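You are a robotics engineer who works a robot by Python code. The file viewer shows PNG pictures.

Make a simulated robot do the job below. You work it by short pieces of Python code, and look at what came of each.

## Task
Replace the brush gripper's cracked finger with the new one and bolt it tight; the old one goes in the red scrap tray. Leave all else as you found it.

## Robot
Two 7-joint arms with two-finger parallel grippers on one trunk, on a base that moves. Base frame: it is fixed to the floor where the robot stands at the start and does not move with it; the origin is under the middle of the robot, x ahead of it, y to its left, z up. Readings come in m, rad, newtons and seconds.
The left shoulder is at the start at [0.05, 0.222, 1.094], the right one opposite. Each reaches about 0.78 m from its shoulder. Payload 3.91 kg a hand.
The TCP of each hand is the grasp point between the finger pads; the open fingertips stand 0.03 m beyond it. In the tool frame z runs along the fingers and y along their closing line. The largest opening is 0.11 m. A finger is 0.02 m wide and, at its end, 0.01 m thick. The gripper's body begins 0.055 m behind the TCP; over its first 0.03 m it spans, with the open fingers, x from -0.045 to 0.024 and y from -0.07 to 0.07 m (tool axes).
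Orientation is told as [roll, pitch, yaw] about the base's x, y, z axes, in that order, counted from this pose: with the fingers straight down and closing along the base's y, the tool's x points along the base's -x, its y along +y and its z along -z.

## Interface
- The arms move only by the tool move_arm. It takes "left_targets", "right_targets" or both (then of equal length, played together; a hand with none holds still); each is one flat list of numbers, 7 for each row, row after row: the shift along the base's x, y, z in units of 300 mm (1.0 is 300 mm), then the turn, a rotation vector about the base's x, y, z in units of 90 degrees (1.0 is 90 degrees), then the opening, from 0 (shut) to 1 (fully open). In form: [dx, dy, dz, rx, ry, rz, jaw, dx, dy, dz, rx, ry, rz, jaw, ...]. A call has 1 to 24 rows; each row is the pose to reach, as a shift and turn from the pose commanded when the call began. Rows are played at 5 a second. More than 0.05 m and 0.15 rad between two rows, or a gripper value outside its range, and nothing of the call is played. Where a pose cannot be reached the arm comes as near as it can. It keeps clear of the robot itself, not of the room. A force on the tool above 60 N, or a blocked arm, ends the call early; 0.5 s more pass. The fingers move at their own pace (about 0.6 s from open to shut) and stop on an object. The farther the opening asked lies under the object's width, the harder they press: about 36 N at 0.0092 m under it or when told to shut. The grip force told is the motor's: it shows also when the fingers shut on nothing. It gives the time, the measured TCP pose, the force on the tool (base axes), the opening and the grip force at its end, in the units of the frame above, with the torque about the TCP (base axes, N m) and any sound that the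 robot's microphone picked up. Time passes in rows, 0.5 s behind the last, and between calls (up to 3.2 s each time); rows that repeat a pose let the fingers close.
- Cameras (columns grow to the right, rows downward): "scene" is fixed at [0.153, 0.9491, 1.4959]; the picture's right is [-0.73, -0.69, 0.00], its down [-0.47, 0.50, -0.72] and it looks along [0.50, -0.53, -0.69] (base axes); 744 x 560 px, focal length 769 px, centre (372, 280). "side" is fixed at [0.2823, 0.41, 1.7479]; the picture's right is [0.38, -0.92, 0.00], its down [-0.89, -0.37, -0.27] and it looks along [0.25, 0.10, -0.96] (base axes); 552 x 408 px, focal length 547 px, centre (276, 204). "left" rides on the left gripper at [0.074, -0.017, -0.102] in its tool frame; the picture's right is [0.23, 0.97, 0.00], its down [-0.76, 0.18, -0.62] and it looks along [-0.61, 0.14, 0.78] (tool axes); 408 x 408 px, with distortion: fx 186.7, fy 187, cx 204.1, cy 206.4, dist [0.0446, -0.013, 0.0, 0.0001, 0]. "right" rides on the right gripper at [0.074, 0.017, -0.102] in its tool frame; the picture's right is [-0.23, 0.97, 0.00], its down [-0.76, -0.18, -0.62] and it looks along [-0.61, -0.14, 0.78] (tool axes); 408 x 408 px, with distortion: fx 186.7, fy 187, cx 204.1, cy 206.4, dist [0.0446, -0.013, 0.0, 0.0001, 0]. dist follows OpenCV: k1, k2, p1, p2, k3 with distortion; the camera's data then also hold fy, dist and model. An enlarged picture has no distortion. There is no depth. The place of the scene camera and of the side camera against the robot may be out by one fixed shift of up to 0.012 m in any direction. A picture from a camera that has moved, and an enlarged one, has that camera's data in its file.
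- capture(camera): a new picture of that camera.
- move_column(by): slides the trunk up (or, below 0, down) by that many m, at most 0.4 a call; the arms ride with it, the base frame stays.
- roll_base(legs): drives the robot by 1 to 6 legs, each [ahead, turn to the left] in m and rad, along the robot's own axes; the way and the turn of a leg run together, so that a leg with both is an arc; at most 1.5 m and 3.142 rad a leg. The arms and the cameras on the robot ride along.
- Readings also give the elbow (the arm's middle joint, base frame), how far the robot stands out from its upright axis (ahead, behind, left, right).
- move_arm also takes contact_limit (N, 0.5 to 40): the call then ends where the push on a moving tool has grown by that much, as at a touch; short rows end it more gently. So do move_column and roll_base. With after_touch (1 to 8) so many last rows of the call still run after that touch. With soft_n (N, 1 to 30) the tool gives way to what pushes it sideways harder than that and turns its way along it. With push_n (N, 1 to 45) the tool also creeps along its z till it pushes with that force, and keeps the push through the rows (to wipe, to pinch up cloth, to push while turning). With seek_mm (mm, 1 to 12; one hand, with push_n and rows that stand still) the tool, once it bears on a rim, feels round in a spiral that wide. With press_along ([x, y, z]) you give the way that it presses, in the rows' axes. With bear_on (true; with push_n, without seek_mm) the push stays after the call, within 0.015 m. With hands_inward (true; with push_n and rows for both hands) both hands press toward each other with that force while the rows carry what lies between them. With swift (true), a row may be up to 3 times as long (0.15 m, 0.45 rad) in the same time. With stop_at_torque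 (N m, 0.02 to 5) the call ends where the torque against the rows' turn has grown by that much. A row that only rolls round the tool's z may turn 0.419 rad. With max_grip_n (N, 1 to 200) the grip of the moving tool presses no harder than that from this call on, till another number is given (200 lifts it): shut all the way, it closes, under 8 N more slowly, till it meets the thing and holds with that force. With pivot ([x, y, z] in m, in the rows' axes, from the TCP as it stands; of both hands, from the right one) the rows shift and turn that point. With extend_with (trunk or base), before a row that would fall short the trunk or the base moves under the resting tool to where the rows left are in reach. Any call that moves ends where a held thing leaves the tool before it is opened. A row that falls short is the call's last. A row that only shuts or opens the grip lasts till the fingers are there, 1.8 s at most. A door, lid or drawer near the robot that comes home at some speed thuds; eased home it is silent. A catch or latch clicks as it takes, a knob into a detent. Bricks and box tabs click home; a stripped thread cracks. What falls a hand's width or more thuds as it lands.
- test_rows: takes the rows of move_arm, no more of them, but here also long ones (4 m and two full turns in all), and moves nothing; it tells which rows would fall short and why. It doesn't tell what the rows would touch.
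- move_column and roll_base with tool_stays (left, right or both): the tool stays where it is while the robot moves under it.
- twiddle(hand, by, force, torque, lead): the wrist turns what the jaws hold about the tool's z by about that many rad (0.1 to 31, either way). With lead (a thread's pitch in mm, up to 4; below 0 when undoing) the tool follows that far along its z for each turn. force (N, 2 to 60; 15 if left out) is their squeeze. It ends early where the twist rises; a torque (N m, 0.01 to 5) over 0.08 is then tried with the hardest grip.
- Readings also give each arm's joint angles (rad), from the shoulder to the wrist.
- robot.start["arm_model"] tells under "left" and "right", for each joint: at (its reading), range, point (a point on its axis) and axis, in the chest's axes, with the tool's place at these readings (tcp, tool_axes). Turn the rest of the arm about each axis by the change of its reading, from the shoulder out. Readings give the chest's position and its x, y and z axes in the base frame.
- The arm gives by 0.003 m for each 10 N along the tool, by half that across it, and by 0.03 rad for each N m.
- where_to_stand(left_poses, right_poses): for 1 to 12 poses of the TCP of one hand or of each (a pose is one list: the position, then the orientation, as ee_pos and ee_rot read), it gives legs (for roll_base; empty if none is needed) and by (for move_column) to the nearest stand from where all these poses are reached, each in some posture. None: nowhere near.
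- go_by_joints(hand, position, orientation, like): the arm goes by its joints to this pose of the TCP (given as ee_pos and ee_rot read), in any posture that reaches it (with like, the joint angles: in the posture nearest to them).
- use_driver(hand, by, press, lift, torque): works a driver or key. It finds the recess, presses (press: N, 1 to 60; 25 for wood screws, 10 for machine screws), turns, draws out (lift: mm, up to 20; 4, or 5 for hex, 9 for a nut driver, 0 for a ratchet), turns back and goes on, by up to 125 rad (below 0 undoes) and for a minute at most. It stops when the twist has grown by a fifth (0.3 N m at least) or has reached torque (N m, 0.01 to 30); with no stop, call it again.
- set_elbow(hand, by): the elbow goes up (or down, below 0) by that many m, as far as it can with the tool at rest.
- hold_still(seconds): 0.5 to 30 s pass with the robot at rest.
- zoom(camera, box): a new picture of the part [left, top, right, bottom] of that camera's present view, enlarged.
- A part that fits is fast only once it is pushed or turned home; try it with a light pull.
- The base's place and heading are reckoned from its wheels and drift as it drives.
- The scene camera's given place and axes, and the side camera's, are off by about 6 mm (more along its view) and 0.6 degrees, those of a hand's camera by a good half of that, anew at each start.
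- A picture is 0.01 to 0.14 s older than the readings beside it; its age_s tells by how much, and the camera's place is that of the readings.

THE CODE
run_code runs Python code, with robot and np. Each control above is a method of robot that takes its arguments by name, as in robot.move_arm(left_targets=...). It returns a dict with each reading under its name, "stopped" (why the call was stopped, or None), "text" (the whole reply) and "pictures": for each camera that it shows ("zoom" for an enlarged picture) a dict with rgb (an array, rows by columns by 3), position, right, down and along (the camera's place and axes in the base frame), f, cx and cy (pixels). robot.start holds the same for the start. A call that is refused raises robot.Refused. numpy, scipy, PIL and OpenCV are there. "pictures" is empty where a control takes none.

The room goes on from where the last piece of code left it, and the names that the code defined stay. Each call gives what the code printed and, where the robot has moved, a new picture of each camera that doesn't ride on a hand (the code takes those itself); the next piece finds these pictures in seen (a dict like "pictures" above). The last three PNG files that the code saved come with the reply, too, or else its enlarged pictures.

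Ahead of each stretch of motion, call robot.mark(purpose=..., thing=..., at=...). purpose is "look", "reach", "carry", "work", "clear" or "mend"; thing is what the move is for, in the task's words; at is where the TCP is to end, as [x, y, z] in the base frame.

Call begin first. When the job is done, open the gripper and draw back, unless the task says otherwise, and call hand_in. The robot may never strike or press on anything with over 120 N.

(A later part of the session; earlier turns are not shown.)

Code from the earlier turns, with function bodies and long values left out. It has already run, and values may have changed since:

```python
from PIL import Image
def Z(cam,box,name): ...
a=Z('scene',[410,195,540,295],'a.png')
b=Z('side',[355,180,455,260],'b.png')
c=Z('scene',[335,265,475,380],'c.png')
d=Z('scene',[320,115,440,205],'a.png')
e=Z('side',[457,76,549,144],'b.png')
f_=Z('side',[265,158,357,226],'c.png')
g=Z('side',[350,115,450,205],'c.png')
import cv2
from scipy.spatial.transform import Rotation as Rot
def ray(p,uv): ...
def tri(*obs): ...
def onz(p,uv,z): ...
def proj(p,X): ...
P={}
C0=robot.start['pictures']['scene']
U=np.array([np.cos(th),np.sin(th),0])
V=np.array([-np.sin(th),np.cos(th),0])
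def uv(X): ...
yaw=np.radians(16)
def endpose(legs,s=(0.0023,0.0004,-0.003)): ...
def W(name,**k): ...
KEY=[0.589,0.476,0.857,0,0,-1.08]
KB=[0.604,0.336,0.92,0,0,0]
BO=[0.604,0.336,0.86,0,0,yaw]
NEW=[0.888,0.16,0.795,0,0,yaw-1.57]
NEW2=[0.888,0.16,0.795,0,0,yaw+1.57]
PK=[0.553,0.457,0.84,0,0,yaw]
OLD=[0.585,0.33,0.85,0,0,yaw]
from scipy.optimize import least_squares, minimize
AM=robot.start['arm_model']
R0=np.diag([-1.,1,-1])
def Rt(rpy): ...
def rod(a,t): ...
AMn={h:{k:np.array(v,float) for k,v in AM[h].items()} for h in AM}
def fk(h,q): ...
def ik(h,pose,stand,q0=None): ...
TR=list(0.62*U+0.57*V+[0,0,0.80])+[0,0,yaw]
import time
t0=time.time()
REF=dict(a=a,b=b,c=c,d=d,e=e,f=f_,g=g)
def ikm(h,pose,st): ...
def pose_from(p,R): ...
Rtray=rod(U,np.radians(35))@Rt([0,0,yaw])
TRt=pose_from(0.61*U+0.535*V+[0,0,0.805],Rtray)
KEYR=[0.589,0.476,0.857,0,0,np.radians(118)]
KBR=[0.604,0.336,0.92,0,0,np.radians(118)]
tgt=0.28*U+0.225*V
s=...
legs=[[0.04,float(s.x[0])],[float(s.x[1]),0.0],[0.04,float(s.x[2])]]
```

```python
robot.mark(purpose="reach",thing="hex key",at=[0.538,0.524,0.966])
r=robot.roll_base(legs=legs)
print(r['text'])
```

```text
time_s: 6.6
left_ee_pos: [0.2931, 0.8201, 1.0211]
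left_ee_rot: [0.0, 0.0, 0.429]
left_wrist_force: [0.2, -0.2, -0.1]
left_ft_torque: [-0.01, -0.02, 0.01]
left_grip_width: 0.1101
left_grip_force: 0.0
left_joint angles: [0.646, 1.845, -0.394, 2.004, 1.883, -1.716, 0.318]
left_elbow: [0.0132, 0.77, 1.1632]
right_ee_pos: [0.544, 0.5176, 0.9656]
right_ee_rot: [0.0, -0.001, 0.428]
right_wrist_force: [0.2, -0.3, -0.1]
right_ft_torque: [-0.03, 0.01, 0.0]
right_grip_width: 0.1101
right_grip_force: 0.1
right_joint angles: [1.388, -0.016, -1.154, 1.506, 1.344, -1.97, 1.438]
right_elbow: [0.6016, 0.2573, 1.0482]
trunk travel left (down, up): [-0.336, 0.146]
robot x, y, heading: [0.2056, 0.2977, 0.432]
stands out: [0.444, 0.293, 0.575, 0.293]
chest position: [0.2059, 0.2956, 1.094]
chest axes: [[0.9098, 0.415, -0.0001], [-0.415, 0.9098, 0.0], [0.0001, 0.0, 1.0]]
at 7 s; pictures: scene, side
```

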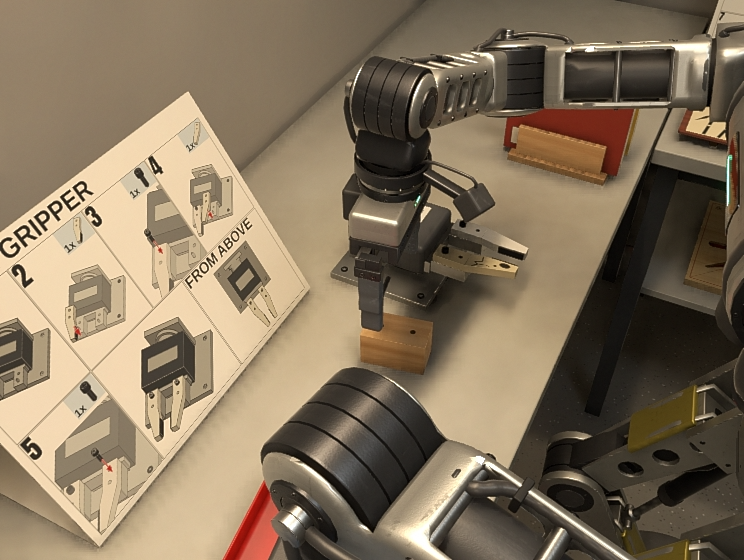

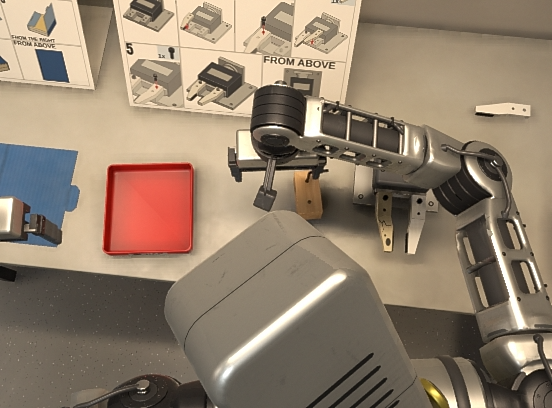

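```python
last=r
def CAP(cam,name=None):
    r=robot.capture(camera=cam);p=r['pictures'][cam]
    if name: Image.fromarray(p['rgb']).resize((p['rgb'].shape[1]*2,p['rgb'].shape[0]*2),Image.LANCZOS).save(name)
    return p,r
def ZA(cam,X,name=None,k=6):
    p,r=CAP(cam);u,v=proj(p,X);H,Wd=p['rgb'].shape[:2];w,h=Wd/k/2,H/k/2
    u=min(max(u,w),Wd-w);v=min(max(v,h),H-h)
    r=robot.zoom(camera=cam,box=[int(round(u-w)),int(round(v-h)),int(round(u-w))+int(round(2*w)),int(round(v-h))+int(round(2*h))]);z=r['pictures']['zoom'];z['cam']=cam;z['full']=p
    if name: Image.fromarray(z['rgb']).save(name)
    return z
p,rr=CAP('right','a.png');print(rr['text']);print({k:v for k,v in p.items() if k!='rgb'})
z1=ZA('right',[0.575,0.465,0.815],'b.png',k=4);print({k:v for k,v in z1.items() if k not in('rgb','full')})
z2=ZA('right',[0.56,0.31,0.828],'c.png',k=4)
```

```text
taken
{'position': array([0.4688, 0.5032, 1.0686]), 'right': array([-0.1969,  0.9804, -0.0005]), 'down': array([0.7666, 0.1543, 0.6233]), 'along': array([ 0.6112,  0.1224, -0.782 ]), 'f': 186.7, 'cx': 204.1, 'cy': 206.4, 'fy': 187.0, 'dist': array([ 0.0446, -0.013 ,  0.    ,  0.0001,  0.    ]), 'model': 'radial', 'age_s': 0.02}
{'position': array([0.4688, 0.5032, 1.0686]), 'right': array([-0.1969,  0.9804, -0.0005]), 'down': array([0.7666, 0.1543, 0.6233]), 'along': array([ 0.6112,  0.1224, -0.782 ]), 'f': 753.3, 'cx': 371.9, 'cy': 444.1, 'age_s': 0.02, 'cam': 'right'}
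at 7 s; pictures: a.png, b.png, c.png
```

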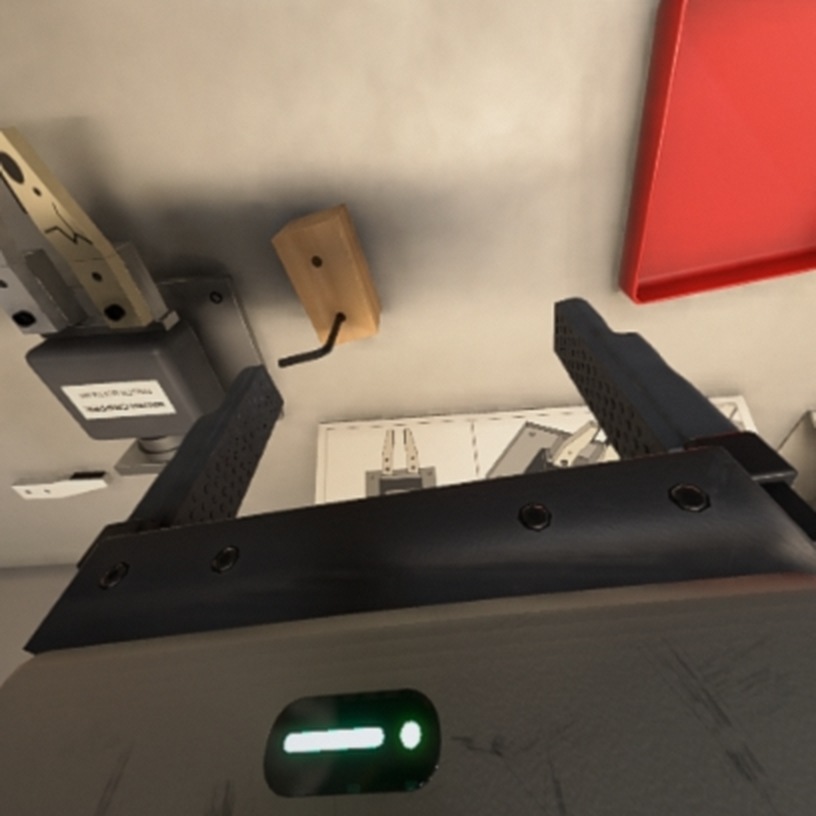

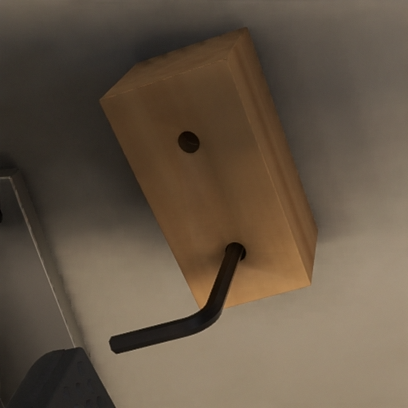

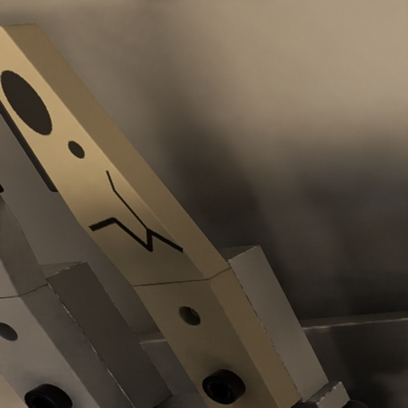

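```python
def enh(rgb,gam=0.6):
    x=rgb.astype(float);x=x/max(np.percentile(x,99.5),1);return (np.clip(x,0,1)**gam*255).astype(np.uint8)
def show(z,name,gam=0.7,s=2,pts=()):
    im=cv2.resize(enh(z['rgb'],gam),None,fx=s,fy=s,interpolation=cv2.INTER_CUBIC)
    for q in pts: cv2.drawMarker(im,(int(round(q[0]*s)),int(round(q[1]*s))),(0,255,0),cv2.MARKER_CROSS,10,1)
    Image.fromarray(im).save(name)
def ZP(cam,u,v,k=6):
    H,Wd={'scene':(560,744),'side':(408,552)}.get(cam,(408,408));w,h=Wd/k/2,H/k/2
    u=min(max(u,w),Wd-w);v=min(max(v,h),H-h);l,t=int(round(u-w)),int(round(v-h))
    z=robot.zoom(camera=cam,box=[l,t,min(Wd,l+int(round(2*w))),min(H,t+int(round(2*h)))])['pictures']['zoom'];z['cam']=cam;return z
from scipy import ndimage as ndi
def ell(z,uv_,r0,r1,sign=1,n=72):
    # radial edge search, pixel-corner coordinates (centre of pixel i is i+0.5)
    G=ndi.gaussian_filter(z['rgb'].astype(float).mean(2),0.7);c=np.array(uv_,float)-0.5
    for it in range(2):
        rs=np.arange(r0,r1,0.1);pts=[]
        for t in np.linspace(0,2*np.pi,n,endpoint=False):
            d_=np.array([np.cos(t),np.sin(t)]);q=c+rs[:,None]*d_
            pr=ndi.map_coordinates(G,[q[:,1],q[:,0]],order=1,mode='nearest');gr=sign*ndi.gaussian_filter1d(pr,6,order=1,mode='nearest');pts.append(q[np.argmax(gr)])
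        pts=np.array(pts,np.float32);keep=np.ones(n,bool)
        for j in range(5):
            (cx,cy),(A_,B_),an=cv2.fitEllipse(pts[keep]);t=np.radians(an);q=(pts-[cx,cy])@np.array([[np.cos(t),-np.sin(t)],[np.sin(t),np.cos(t)]])
            er=np.abs(np.hypot(q[:,0]/A_*2,q[:,1]/B_*2)-1)*(A_+B_)/4;keep=er<max(0.35,np.percentile(er,75))
        c=np.array([cx,cy])
    return c+0.5,(round(A_,1),round(B_,1),round(an),round(float(np.median(er)),2))
v1a=ZP('right',164,138,5);v1b=ZP('right',32,100,5);v1c=ZP('right',55,178,4.5)
show(v1a,'a.png');show(v1b,'b.png');show(v1c,'c.png')
```

```text
at 7 s; pictures: a.png, b.png, c.png
```

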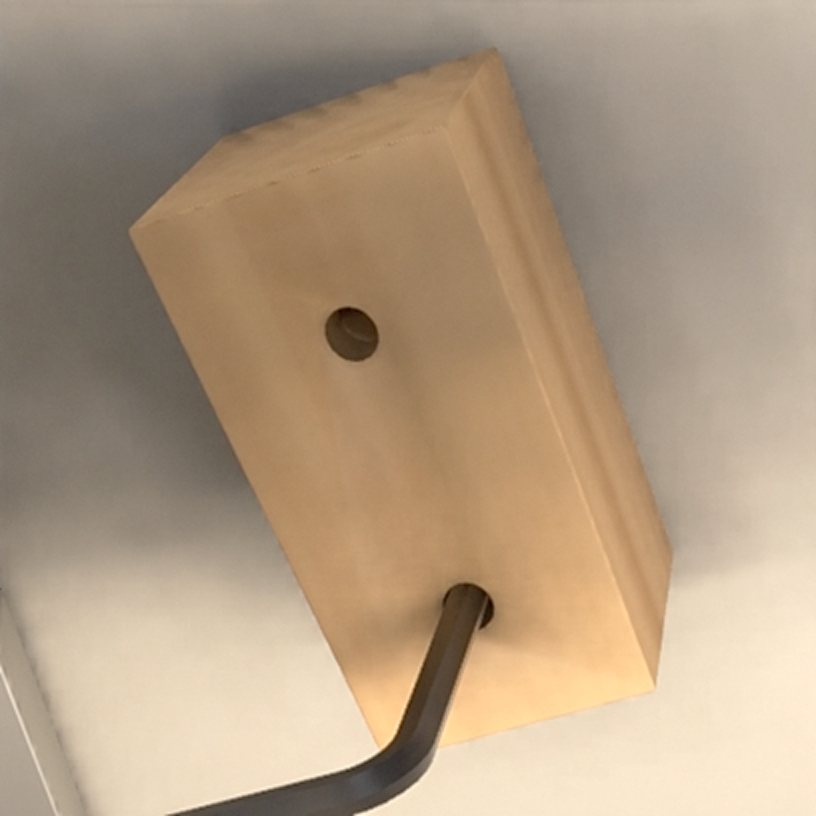

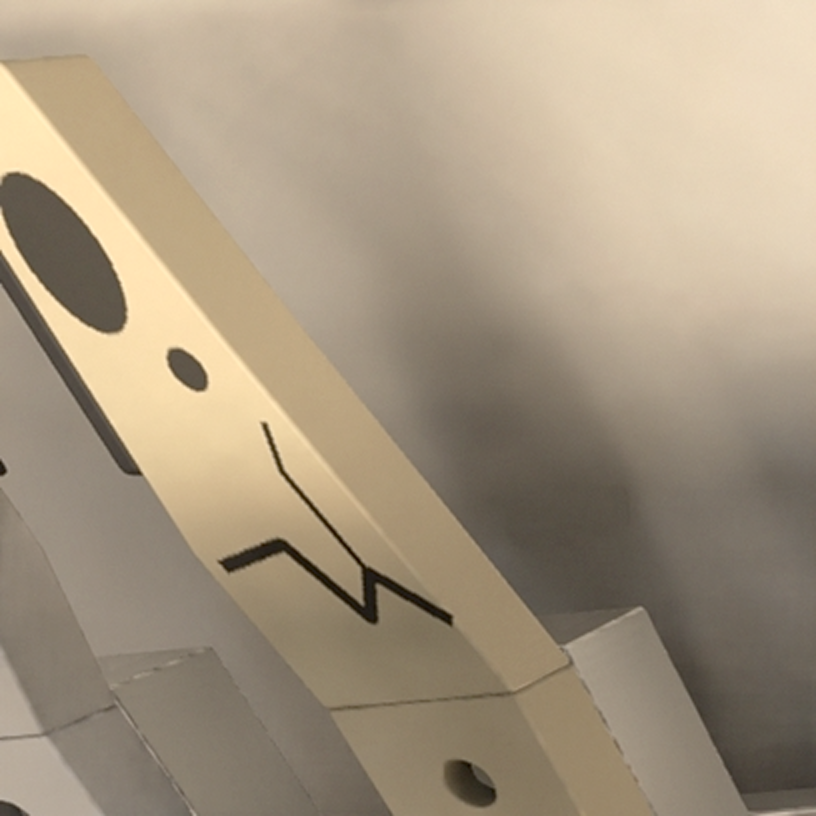

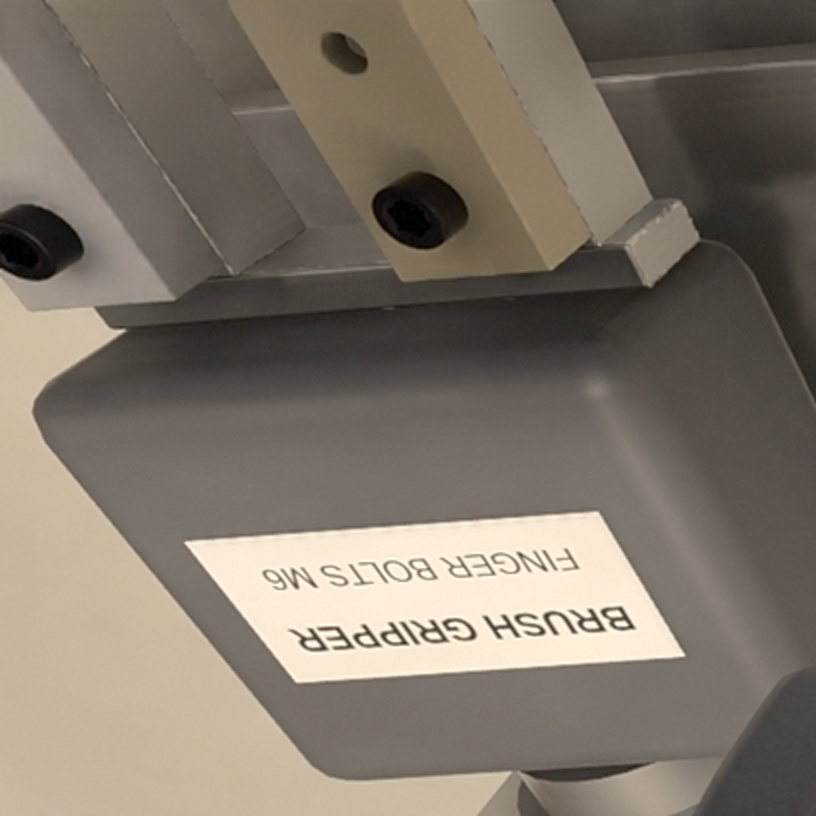

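```python
OBS=[]
for k in 'acd': REF[k]['cam']='scene'
for k in 'befg': REF[k]['cam']='side'
def add(z,s=1,sig=1.0,**pts):
    for n,q in pts.items(): OBS.append((z,n,np.array(q,float)/s,sig))
def adde(z,n,q,r0,r1,s=1,sig=0.4):
    c_,i=ell(z,np.array(q)/s,r0,r1);print(n,c_*s,i);OBS.append((z,n,c_,sig))
A_,B_,C_,D_,E_,F_,G_=[REF[k] for k in 'abcdefg']
add(A_,old_backL=(137,334),old_backR=(178,275),old_midL=(312,392),old_midR=(352,331),old_tipL=(598,434),old_tipR=(614,401),good_backR=(276,131),good_tipR=(672,299),lab_fr=(127.5,73),lab_br=(17,39.5),bolt_old=(205.5,300.5))
add(B_,old_backL=(142,58),old_backR=(211,64),old_midL=(136,178),old_midR=(205,184),old_tipL=(171,361),old_tipR=(207,364),good_backR=(383,81),good_tipR=(326,377),bolt_old=(178,89))
add(G_,lab_fl=(207.5,251),lab_fr=(386,268),lab_bl=(211,179),lab_br=(388,196))
adde(A_,'pin_old',(292,347),5,18);adde(A_,'pin_good',(388,198.5),4,18);adde(A_,'dot',(484,397),3,14);adde(A_,'spot',(539.5,397),10,34)
adde(B_,'pin_old',(172,153.5),5,13);adde(B_,'pin_good',(345,171),5,13);adde(B_,'dot',(175,282),3,9);adde(B_,'spot',(190,316),9,23)
add(C_,blk1=(153,341),blk2=(202,219),blk3=(508,281),blk4=(469,406),blk4b=(461,535),hole_key=(254,295));add(F_,blk1=(175,83),blk3=(346,320),blk4=(201,333),blk4b=(195,373),hole_key=(253,139))
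add(C_,sig=2,key_end=(291,60));add(F_,sig=2,key_end=(381,75));add(z1,sig=1,key_end=(112,345))
adde(C_,'hole_free',(410,326),6,20);adde(F_,'hole_free',(266.5,264),7,16)
adde(D_,'new_bolt',(389.5,155),4,18);adde(D_,'new_pin',(350.5,195),3,16);adde(E_,'new_bolt',(404,204),6,15);adde(E_,'new_pin',(337,195.5),5,14)
add(D_,new_b1=(373,123),new_b2=(448,146),new_m1=(296,202),new_m2=(372,226),new_t1=(230,340),new_t2=(270,351))
add(E_,new_b1=(441,176),new_b2=(440,241),new_m1=(307,160),new_m2=(306,225),new_t1=(113,180),new_t2=(112,213))
add(v1a,s=2,blk3=(129,231),blk4=(447,125),blk4b=(496,46),blk1=(655,690),hole_key=(468.5,608));adde(v1a,'hole_free',(352,334),9,18,s=2)
adde(v1b,'dot',(187,369),5,16,s=2);adde(v1b,'pin_old',(470,783),7,19,s=2);add(v1b,s=2,old_midL=(515,692),old_midR=(331,709))
add(v1c,s=2,lab_fl=(598,511),lab_fr=(185,541),lab_bl=(685,656),lab_br=(298,683),old_backL=(552,270),old_backR=(403,282),bolt_old=(408,217))
CORR={};VN={}
PLANES=[['pin_old','pin_good','dot','spot','old_backL','old_backR','old_midL','old_midR','old_tipL','old_tipR','good_backR','good_tipR'],['blk1','blk2','blk3','blk4','hole_key','hole_free'],['new_bolt','new_pin','new_b1','new_b2','new_m1','new_m2','new_t1','new_t2'],['lab_fl','lab_fr','lab_bl','lab_br']]
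def vid(z): return (z['cam'],)+tuple(np.round(z['position'],4))
def camR(z):
    M=np.array([z['right'],z['down'],z['along']]).T;u_,_,vt=np.linalg.svd(M);return u_@vt
def fix(z,corr=None,vn=None):
    corr=CORR if corr is None else corr;vn=VN if vn is None else vn
    c_=corr.get(z['cam'],np.zeros(6))+vn.get(vid(z),np.zeros(6));R=camR(z)
    o={k:v for k,v in z.items()};R2=R@Rot.from_rotvec(c_[3:]).as_matrix()
    o['position']=z['position']+R@c_[:3];o['right'],o['down'],o['along']=R2.T;return o
PRI=[]  # (name, xyz, sigma xyz)
def BA(verbose=True):
    names=sorted({o[1] for o in OBS});cams=['scene','side','right','left']
    views=sorted({vid(o[0]) for o in OBS if o[0]['cam'] in('left','right') and not o[0].get('tool')})
    for n in names:
        if n not in P: P[n]=tri(*[(fix(o[0]),o[2]) for o in OBS if o[1]==n])[0]
    x0=np.r_[np.concatenate([P[n] for n in names]),np.concatenate([CORR.get(c_,np.zeros(6)) for c_ in cams]),np.zeros(6*len(views))]
    zs={id(o[0]):o[0] for o in OBS};N=len(names)*3
    def un(x): return dict(zip(names,x[:N].reshape(-1,3))),dict(zip(cams,x[N:N+24].reshape(-1,6))),dict(zip(views,x[N+24:].reshape(-1,6)))
    def res(x):
        X,co,vn=un(x);fz={k:fix(z,co,vn) for k,z in zs.items()}
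        r=[(proj(fz[id(z)],X[n])-q)/s for z,n,q,s in OBS]
        for c_ in cams: r.append(co[c_]/(np.r_[[0.012]*3,[0.015]*3] if c_ in('scene','side') else np.r_[0.0025,0.0025,0.004,[0.005]*3]))
        for v in views: r.append(vn[v]/np.r_[[0.0005]*3,[0.0008]*3])
        for pl in PLANES:
            zz=np.array([X[n][2] for n in pl if n in X]);r.append((zz-zz.mean())/0.00015)
        for n,xyz,sg in PRI: r.append((X[n]-xyz)/sg)
        return np.concatenate(r)
    s=least_squares(res,x0,x_scale=0.001,loss='soft_l1',f_scale=2,max_nfev=25)
    X,co,vn=un(s.x);P.update(X);CORR.update(co);VN.update(vn)
    cov=np.linalg.pinv(s.jac.T@s.jac);sd=np.sqrt(np.diag(cov));global SD;SD=dict(zip(names,sd[:N].reshape(-1,3)))
    if verbose:
        for i,c_ in enumerate(cams): print(c_,(co[c_]*1000).round(1),(sd[N+6*i:N+6*i+6]*1000).round(1))
        for i,o in enumerate(OBS):
            e_=s.fun[2*i:2*i+2]
            if np.linalg.norm(e_)>2.5: print('  resid',o[0]['cam'],o[1],(e_*o[3]).round(1))
        print('rms',np.sqrt(np.mean(s.fun[:2*len(OBS)]**2)))
def PP(*ns):
    for n in ns: print(n,P[n],(SD[n]*1000).round(1))
t0=time.time();BA();print(time.time()-t0)
PP('hole_key','hole_free','key_end','bolt_old','pin_old','pin_good','lab_fl','new_pin','new_bolt','blk4b')
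```

```text
pin_old [292.1949 347.7295] (16.8, 25.8, 95, 0.05)
pin_good [388.0108 198.8877] (15.2, 24.7, 96, 0.09)
dot [483.8409 397.2357] (10.8, 18.2, 101, 0.08)
spot [538.852  397.1887] (26.7, 63.5, 105, 0.13)
pin_old [171.5909 153.7761] (16.7, 17.1, 93, 0.08)
pin_good [345.339  171.5582] (16.4, 17.1, 110, 0.06)
dot [175.1259 282.5817] (10.6, 11.7, 169, 0.05)
spot [190.0691 316.2537] (26.5, 41.6, 1, 0.05)
hole_free [410.3394 326.8918] (20.8, 28.5, 93, 0.07)
hole_free [266.8894 264.1662] (22.5, 23.6, 98, 0.06)
new_bolt [389.4915 155.0773] (13.8, 25.6, 90, 0.07)
new_pin [350.6471 195.2816] (11.9, 22.3, 89, 0.09)
new_bolt [404.381  204.5343] (18.4, 21.8, 116, 0.04)
new_pin [336.9792 196.1897] (15.8, 18.6, 116, 0.04)
hole_free [351.8312 334.2954] (24.9, 29.0, 138, 0.06)
dot [187.5139 369.6795] (13.7, 26.8, 137, 0.11)
pin_old [469.8012 783.6578] (18.6, 30.4, 127, 0.09)
scene [-1.4 -3.9  9.9  3.2 -4.   5.3] [4.4 3.6 9.2 3.1 4.1 3.7]
side [ 1.9 -2.3 -9.1  1.8 -3.2  2.4] [6.3 4.1 9.8 3.8 6.7 4.5]
right [ 0.4 -0.4  0.  -6.9 -0.9 -1.3] [2.4 2.4 3.9 3.7 4.  4.1]
left [ 0.  0. -0. -0. -0. -0.] [2.5 2.5 4.  5.  5.  5. ]
rms 0.37687063295548173
1.3292155265808105
hole_key [0.5917 0.4782 0.8161] [4.  2.8 5.7]
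hole_free [0.5565 0.46   0.8161] [3.7 2.8 5.7]
key_end [0.6078 0.4474 0.8639] [4.2 2.9 5.3]
bolt_old [0.6083 0.3383 0.8394] [4.2 3.7 5.5]
pin_old [0.5875 0.3323 0.8337] [4.  3.7 5.6]
pin_good [0.604  0.2752 0.8338] [4.3 4.3 5.6]
lab_fl [0.6534 0.3566 0.8433] [4.6 3.6 5.5]
new_pin [0.8934 0.164  0.7817] [7.9 6.2 6.3]
new_bolt [0.8988 0.143  0.7817] [8.  6.5 6.3]
blk4b [0.529  0.4701 0.7685] [3.6 2.8 6.3]
at 7 s; pictures: none, as the robot has not moved
```

```python
from scipy.interpolate import PchipInterpolator
CMD={'right':[np.array([0.5433,0.5181,0.9661]),Rt([0,0,0.428]),0.11],'left':[np.array([0.2931,0.8201,1.0213]),Rt([0,0,0.4285]),0.11]}
def path(h,wps,step=0.035,rstep=0.13,n=None,hold=0):
    # wps: list of (pos,R,opening); smooth spline through them, eased in and out
    p0,Rc,j0=CMD[h];K=[np.r_[0,0,0,0,0,0,j0]]
    for p_,R_,j_ in wps:
        K.append(np.r_[K[-1][:3] if p_ is None else np.array(p_)-p0,K[-1][3:6] if R_ is None else Rot.from_matrix(R_@Rc.T).as_rotvec(),K[-1][6] if j_ is None else j_])
    K=np.array(K);dK=np.diff(K,axis=0)
    L=np.maximum(np.maximum(np.linalg.norm(dK[:,:3],axis=1)/step,np.linalg.norm(dK[:,3:6],axis=1)/rstep),0.3);s=np.r_[0,np.cumsum(L)]
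    if n is None: n=min(24-hold,int(np.ceil(s[-1]))+2)
    w=np.minimum(1,np.minimum(np.arange(n)+1,n-np.arange(n))/2.5);t=np.cumsum(w)/w.sum()*s[-1]
    X=PchipInterpolator(s,K)(t);X[-1]=K[-1]
    return np.vstack([X]+[X[-1:]]*hold)
def flat(X): 
    Y=X/np.r_[[0.3]*3,[np.pi/2]*3,0.11];Y[:,6]=np.clip(Y[:,6],0,1);return [float(v) for v in Y.ravel()]
def brief(r,hs=('left','right')):
    print('t',r['time_s'],'stopped',r['stopped'])
    for h in hs: print(h,r[h+'_ee_pos'],r[h+'_ee_rot'],'F',r[h+'_wrist_force'],'T',r[h+'_ft_torque'],'w',r[h+'_grip_width'],r[h+'_grip_force'],'q',r[h+'_joint angles'],'err',((np.array(r[h+'_ee_pos'])-CMD[h][0])*1000).round(1))
    for l in r['text'].split('\n'):
        if not l.startswith(('time_s','left_','right_','trunk','robot x','stands','chest')): print('  >',l)
def play(Xs,**k):
    global last
    r=robot.move_arm(**{h+'_targets':flat(X) for h,X in Xs.items()},**k);last=r
    for h,X in Xs.items():
        if r['stopped'] or 'push_n' in k or 'soft_n' in k: CMD[h]=[np.array(r[h+'_ee_pos']),Rt(r[h+'_ee_rot']),X[-1,6]]
        else: CMD[h]=[CMD[h][0]+X[-1,:3],Rot.from_rotvec(X[-1,3:6]).as_matrix()@CMD[h][1],X[-1,6]]
    brief(r,list(Xs));return r
def test(Xs): print(robot.test_rows(**{h+'_targets':flat(X) for h,X in Xs.items()})['text'])
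dk=P['key_end']-P['hole_key'];ky=np.arctan2(dk[1],dk[0])+np.pi;print(np.degrees(ky))
X=path('right',[([0.5917,0.4782,0.915],Rt([0,0,ky]),0.03)]);test({'right':X})
robot.mark(purpose="reach",thing="hex key",at=[0.5917,0.4782,0.915])
r=play({'right':X})
p,_=CAP('right','a.png');print(p['position'],CMD['right'][0]+CMD['right'][1]@[0.074,0.017,-0.102])
```

```text
117.53831776005262
every row is in reach
t 10.2 stopped None
right [0.5923, 0.4788, 0.9154] [0.0, -0.004, 2.049] F [0.5, -0.6, -0.1] T [0.02, 0.0, -0.01] w 0.0289 0.1 q [1.478, 0.222, -1.421, 1.578, 1.484, -1.696, -0.276] err [0.6 0.6 0.4]
  > right joints allow a turn about the tool's z of: [3.316, -2.618]
[0.6116 0.4048 1.0156] [0.6108 0.4047 1.017 ]
at 10 s; pictures: scene, side, a.png
```

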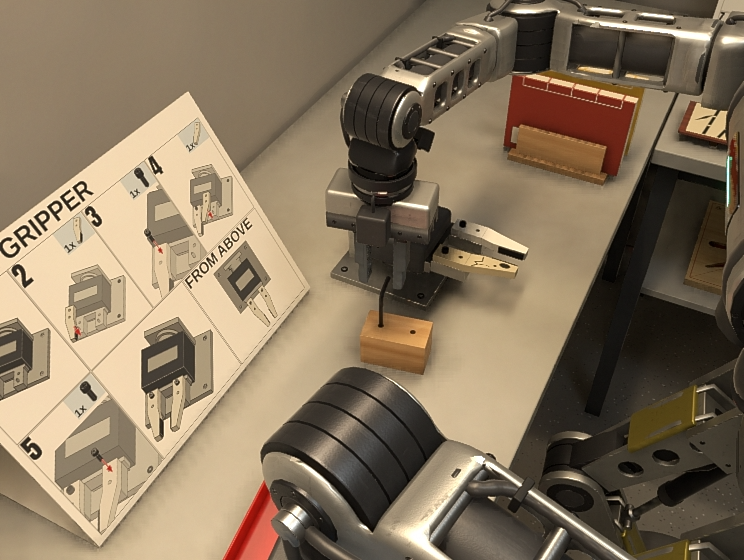

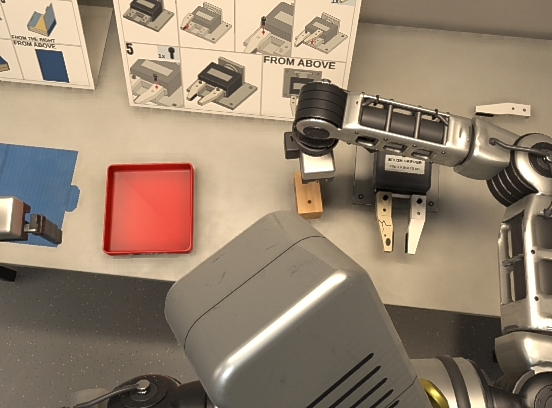

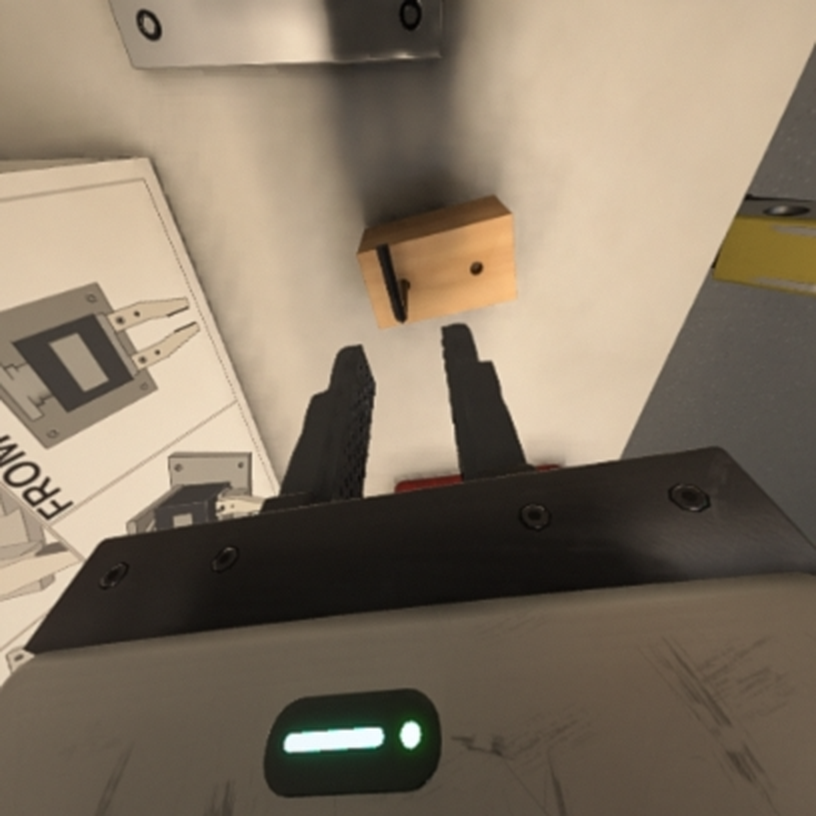

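```python
v2a=ZP('right',219,133,4.5);v2b=ZP('right',140,20,2.2);s2=ZP('scene',388,292,5)
show(v2a,'a.png');show(v2b,'b.png');show(s2,'c.png',gam=0.55,s=1.5)
```

```text
at 10 s; pictures: a.png, b.png, c.png
```

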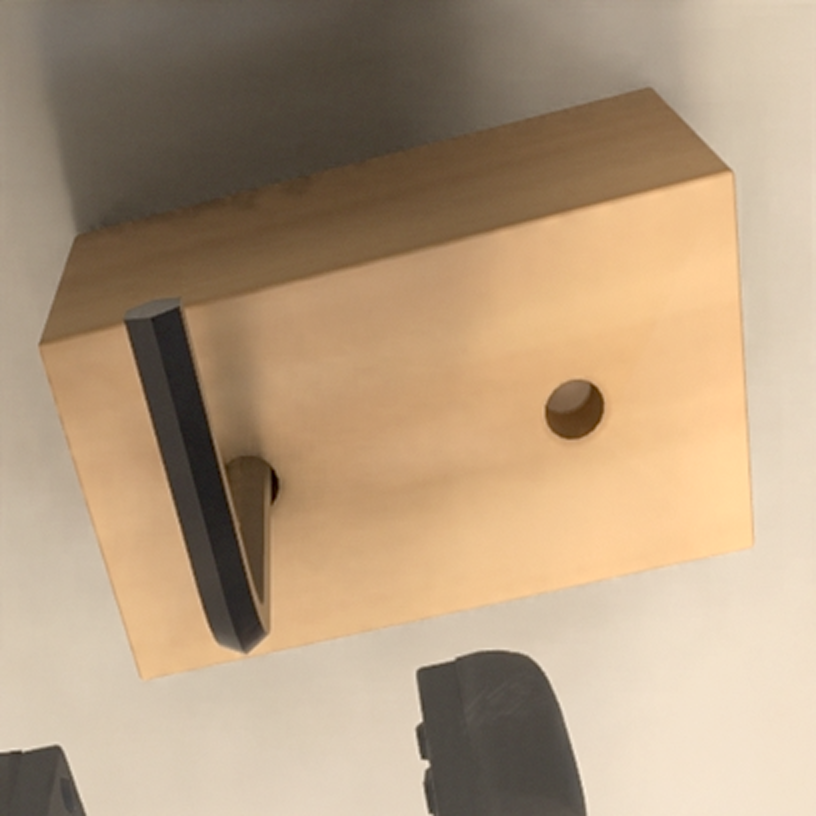

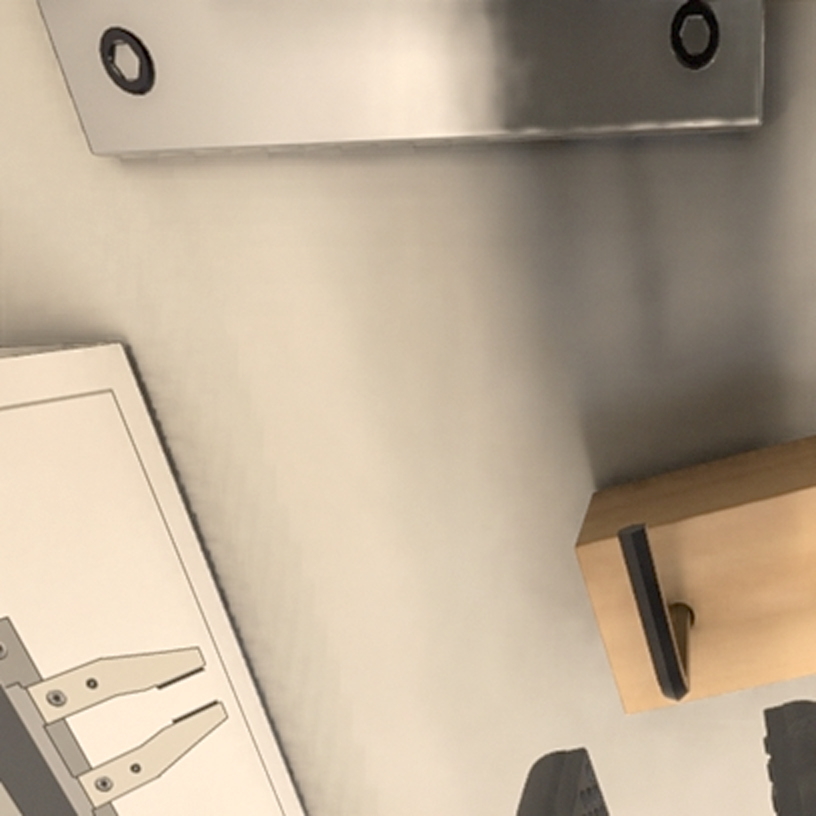

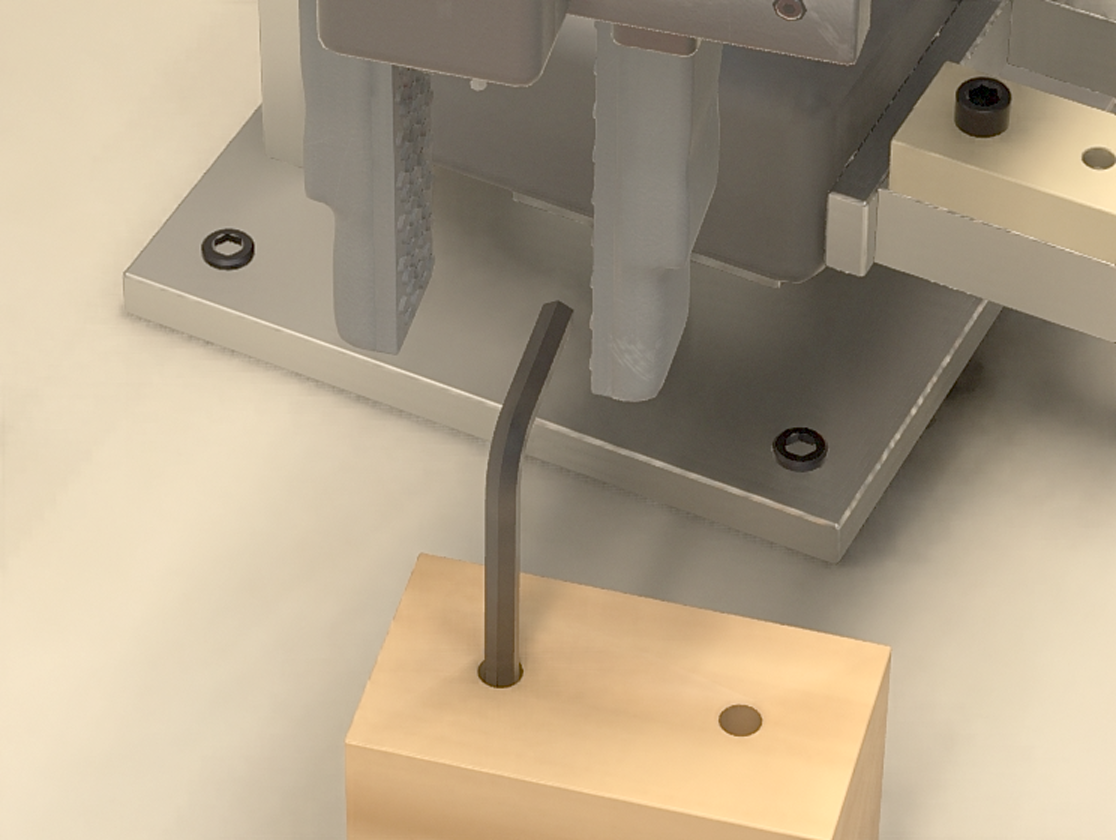

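```python
add(v2a,s=2,blk2=(39,346),blk3=(734,171),blk4=(753,545),blk1=(142,680),hole_key=(250.5,484),key_end=(153.5,309));adde(v2a,'hole_free',(575,409),11,20,s=2)
add(v2b,s=2,sc_bl=(126,61),sc_fl=(695,33),pl_bl=(93,154),pl_fl=(762,125))
add(s2,s=1.5,sc_bl=(228,245),sc_fl=(800,445),pl_bl=(123,273),pl_fl=(839,526),hole_key=(500.5,672))
add(G_,sc_bl=(115.5,111),sc_fl=(98.5,369),pl_bl=(86,78));add(B_,sc_fl=(51,84),pl_fl=(10,117))
Tp=np.array([0.5922,0.4785,0.9148]);TR_=Rt([0,-0.003,2.05])
for n,tp in dict(t2a=[-0.0095,-0.0148,0.03],t2b=[-0.0095,0.0148,0.03],t2c=[0.0095,-0.0148,0.03],t2d=[0.0095,0.0148,0.03]).items():
    P[n]=Tp+TR_@tp;PRI.append((n,P[n].copy(),np.array([0.0012,0.0012,0.0015])))
add(s2,s=1.5,t2a=(398,351),t2b=(592,394));add(v2a,s=2,t2c=(60,745),t2d=(417,668))
BA();PP('hole_key','hole_free','key_end','bolt_old','pin_old','pin_good','lab_fl','new_pin','new_bolt','blk4b')
for n in ['t2a','t2b','t2c','t2d']: print(n,TR_.T@(P[n]-Tp))
dk=P['key_end']-P['hole_key'];print(np.degrees(np.arctan2(dk[1],dk[0])+np.pi),dk)
```

```text
hole_free [574.6567 409.382 ] (28.1, 31.5, 41, 0.04)
scene [-4.8  0.7  2.   3.5 -2.7  4.1] [3.1 2.1 6.8 2.2 3.5 3.3]
side [ -1.8  -4.4 -15.9  -0.9  -0.2   2.3] [4.  2.8 7.4 2.8 3.9 4.3]
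right [ 1.  -1.7  2.7 -6.5  0.6 -1.1] [0.8 0.9 1.8 2.6 3.1 3.7]
left [ 0. -0. -0.  0. -0.  0.] [2.5 2.5 4.  5.  5.  5. ]
rms 0.38295406577277014
hole_key [0.5938 0.4789 0.8082] [0.5 0.5 1.3]
hole_free [0.5582 0.4604 0.8082] [0.5 0.6 1.3]
key_end [0.6097 0.448  0.8576] [0.6 0.7 1.2]
bolt_old [0.6108 0.3368 0.832 ] [0.9 1.5 1.4]
pin_old [0.5896 0.3307 0.8263] [0.9 1.5 1.3]
pin_good [0.6064 0.2727 0.8264] [1.1 1.9 1.3]
lab_fl [0.6566 0.3555 0.8358] [1.1 1.3 1.4]
new_pin [0.9006 0.1592 0.7728] [3.3 3.2 2. ]
new_bolt [0.9061 0.1379 0.7728] [3.4 3.4 2. ]
blk4b [0.5301 0.4707 0.7599] [0.7 0.7 1.7]
t2a [-0.0092 -0.0155  0.0292]
t2b [-0.0094  0.0152  0.0301]
t2c [ 0.0098 -0.0154  0.03  ]
t2d [0.0098 0.0155 0.0302]
117.17511520757543 [ 0.0159 -0.0309  0.0493]
at 10 s; pictures: none, as the robot has not moved
```

```python
CMD['right'][0]=np.array([0.5921,0.4784,0.9148])
ky=np.radians(117.3)
robot.mark(purpose="reach",thing="hex key",at=[0.5938,0.4789,0.851])
X=path('right',[([0.5938,0.4789,0.89],Rt([0,0,ky]),0.026),([0.5938,0.4789,0.851],None,0.02)],step=0.02)
X=np.vstack([X,X[-1],X[-1]]);X[-2:,6]=0
r=play({'right':X})
v3=ZP('right',212,165,3.5);s3=ZP('scene',388,312,6)
show(v3,'a.png');show(s3,'b.png',gam=0.55,s=1.5)
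```

```text
t 12.4 stopped None
right [0.593, 0.4793, 0.8508] [-0.005, -0.003, 2.049] F [-0.3, -0.2, -0.7] T [-0.01, 0.02, -0.01] w 0.0046 36.3 q [1.368, 0.225, -1.494, 1.566, 1.372, -1.597, -0.291] err [-0.8  0.4 -0.2]
  > right joints allow a turn about the tool's z of: [3.491, -2.618]
at 12 s; pictures: scene, side, a.png, b.png
```

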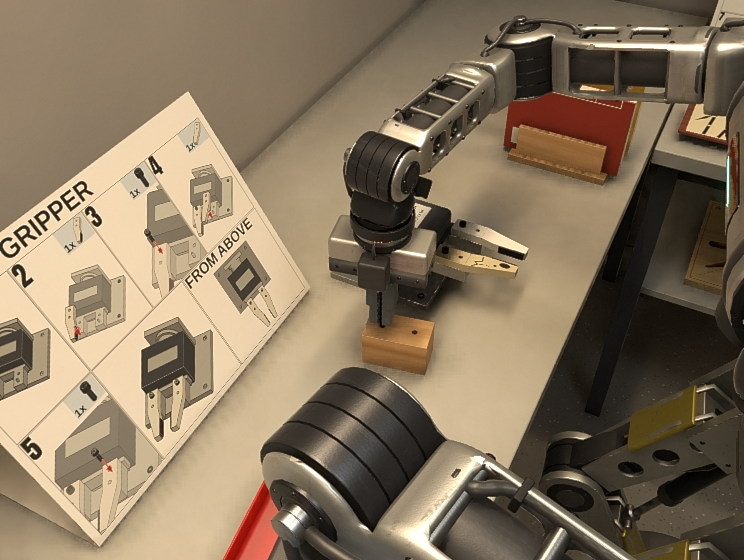

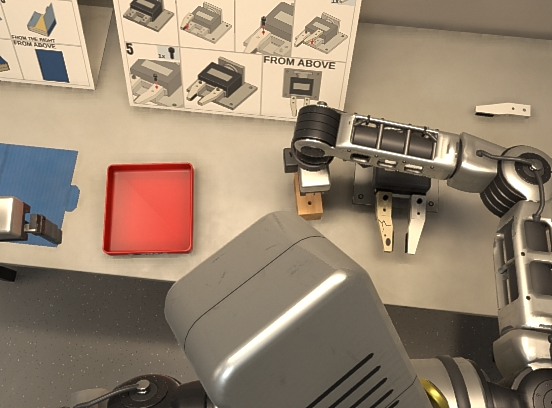

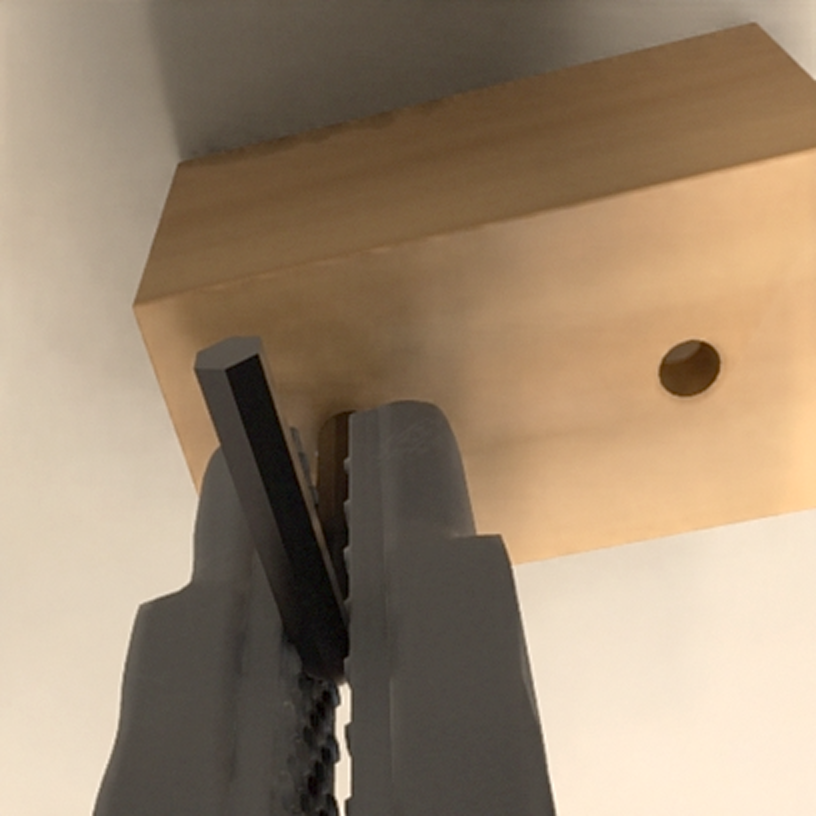

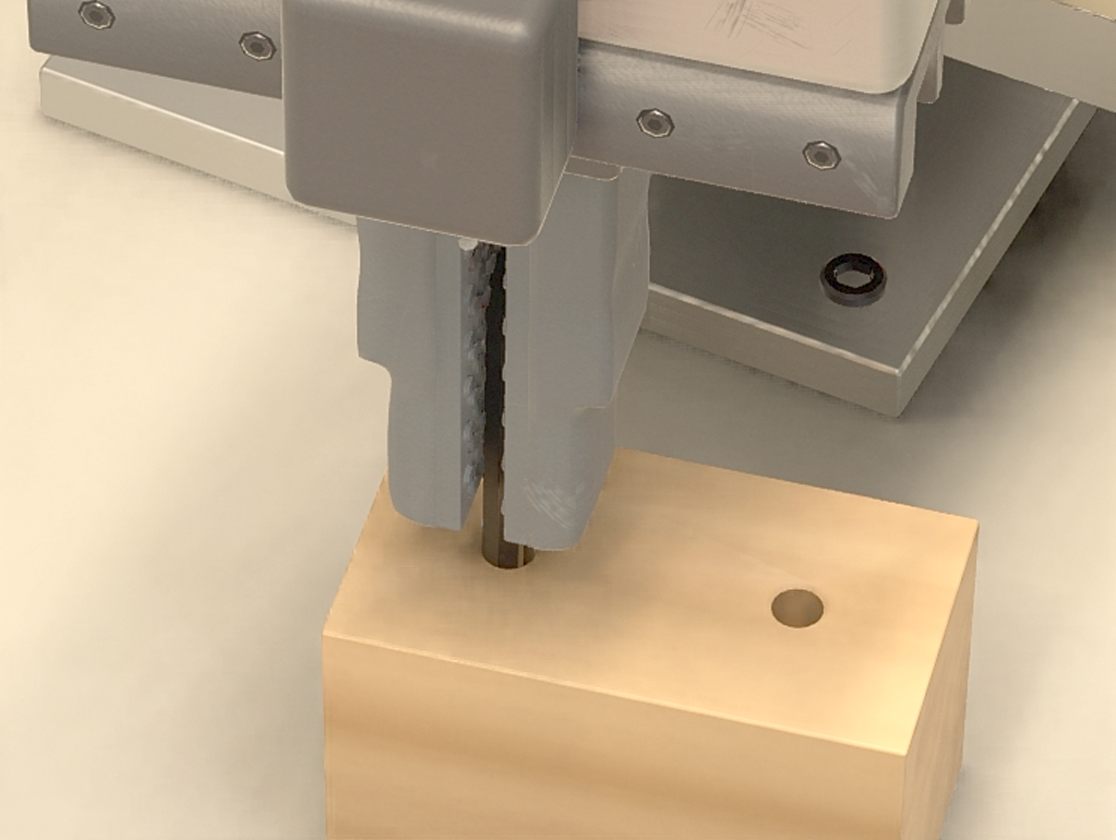

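```python
c1,_=ell(v3,(689/2,368/2),10,20);c2,_=ell(s3,(797/1.5,608/1.5),8,24)
hf=tri((fix(v3),c1),(fix(s3),c2));print(hf,hf[0]-P['hole_free'])
for n,q in dict(blk1=(323,635),blk4=(906,754),blk3=(979,521)).items(): print(n,(onz(fix(s3),np.array(q)/1.5,0.8082)-P[n])*1000)
print((onz(fix(v3),(133/2,305/2),0.8082)-P['blk2'])*1000,(onz(fix(v3),c1,0.8082)-P['hole_free'])*1000,(onz(fix(s3),c2,0.8082)-P['hole_free'])*1000)
print(v3['position'],CMD['right'][0]+CMD['right'][1]@[0.074,0.017,-0.102])
print('key end',onz(fix(v3),(228/2,354/2),0.8576)-P['key_end'])
KEYPOSE=[CMD['right'][0].copy(),CMD['right'][1].copy()]
robot.mark(purpose="carry",thing="hex key",at=[0.5938,0.4789,0.916])
X=path('right',[([0.5938,0.4789,0.916],None,0)],step=0.014)
r=play({'right':X})
v4=ZP('right',205,165,4);s4=ZP('scene',388,302,6)
show(v4,'a.png');show(s4,'b.png',gam=0.55,s=1.5)
```

```text
(array([0.557 , 0.4584, 0.807 ]), [0.05, 0.05]) [-0.0012 -0.002  -0.0012]
blk1 [-1.9433 -1.2374 -0.1132]
blk4 [-1.6086 -1.4936 -0.0988]
blk3 [-1.7342 -1.5384 -0.1131]
[-0.929  -2.6265 -0.1236] [-0.7766 -2.4987 -0.0008] [-1.9037 -1.063  -0.0008]
[0.6126 0.4033 0.9516] [0.6126 0.4053 0.953 ]
key end [ 0.0003 -0.0019  0.    ]
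t 14.2 stopped None
right [0.5921, 0.4795, 0.9168] [-0.005, -0.003, 2.049] F [1.1, 0.1, -0.7] T [-0.03, 0.0, -0.01] w 0.0046 35.7 q [1.485, 0.222, -1.426, 1.578, 1.487, -1.693, -0.276] err [-1.7  0.6  0.8]
  > right joints allow a turn about the tool's z of: [3.316, -2.618]
at 14 s; pictures: scene, side, a.png, b.png
```

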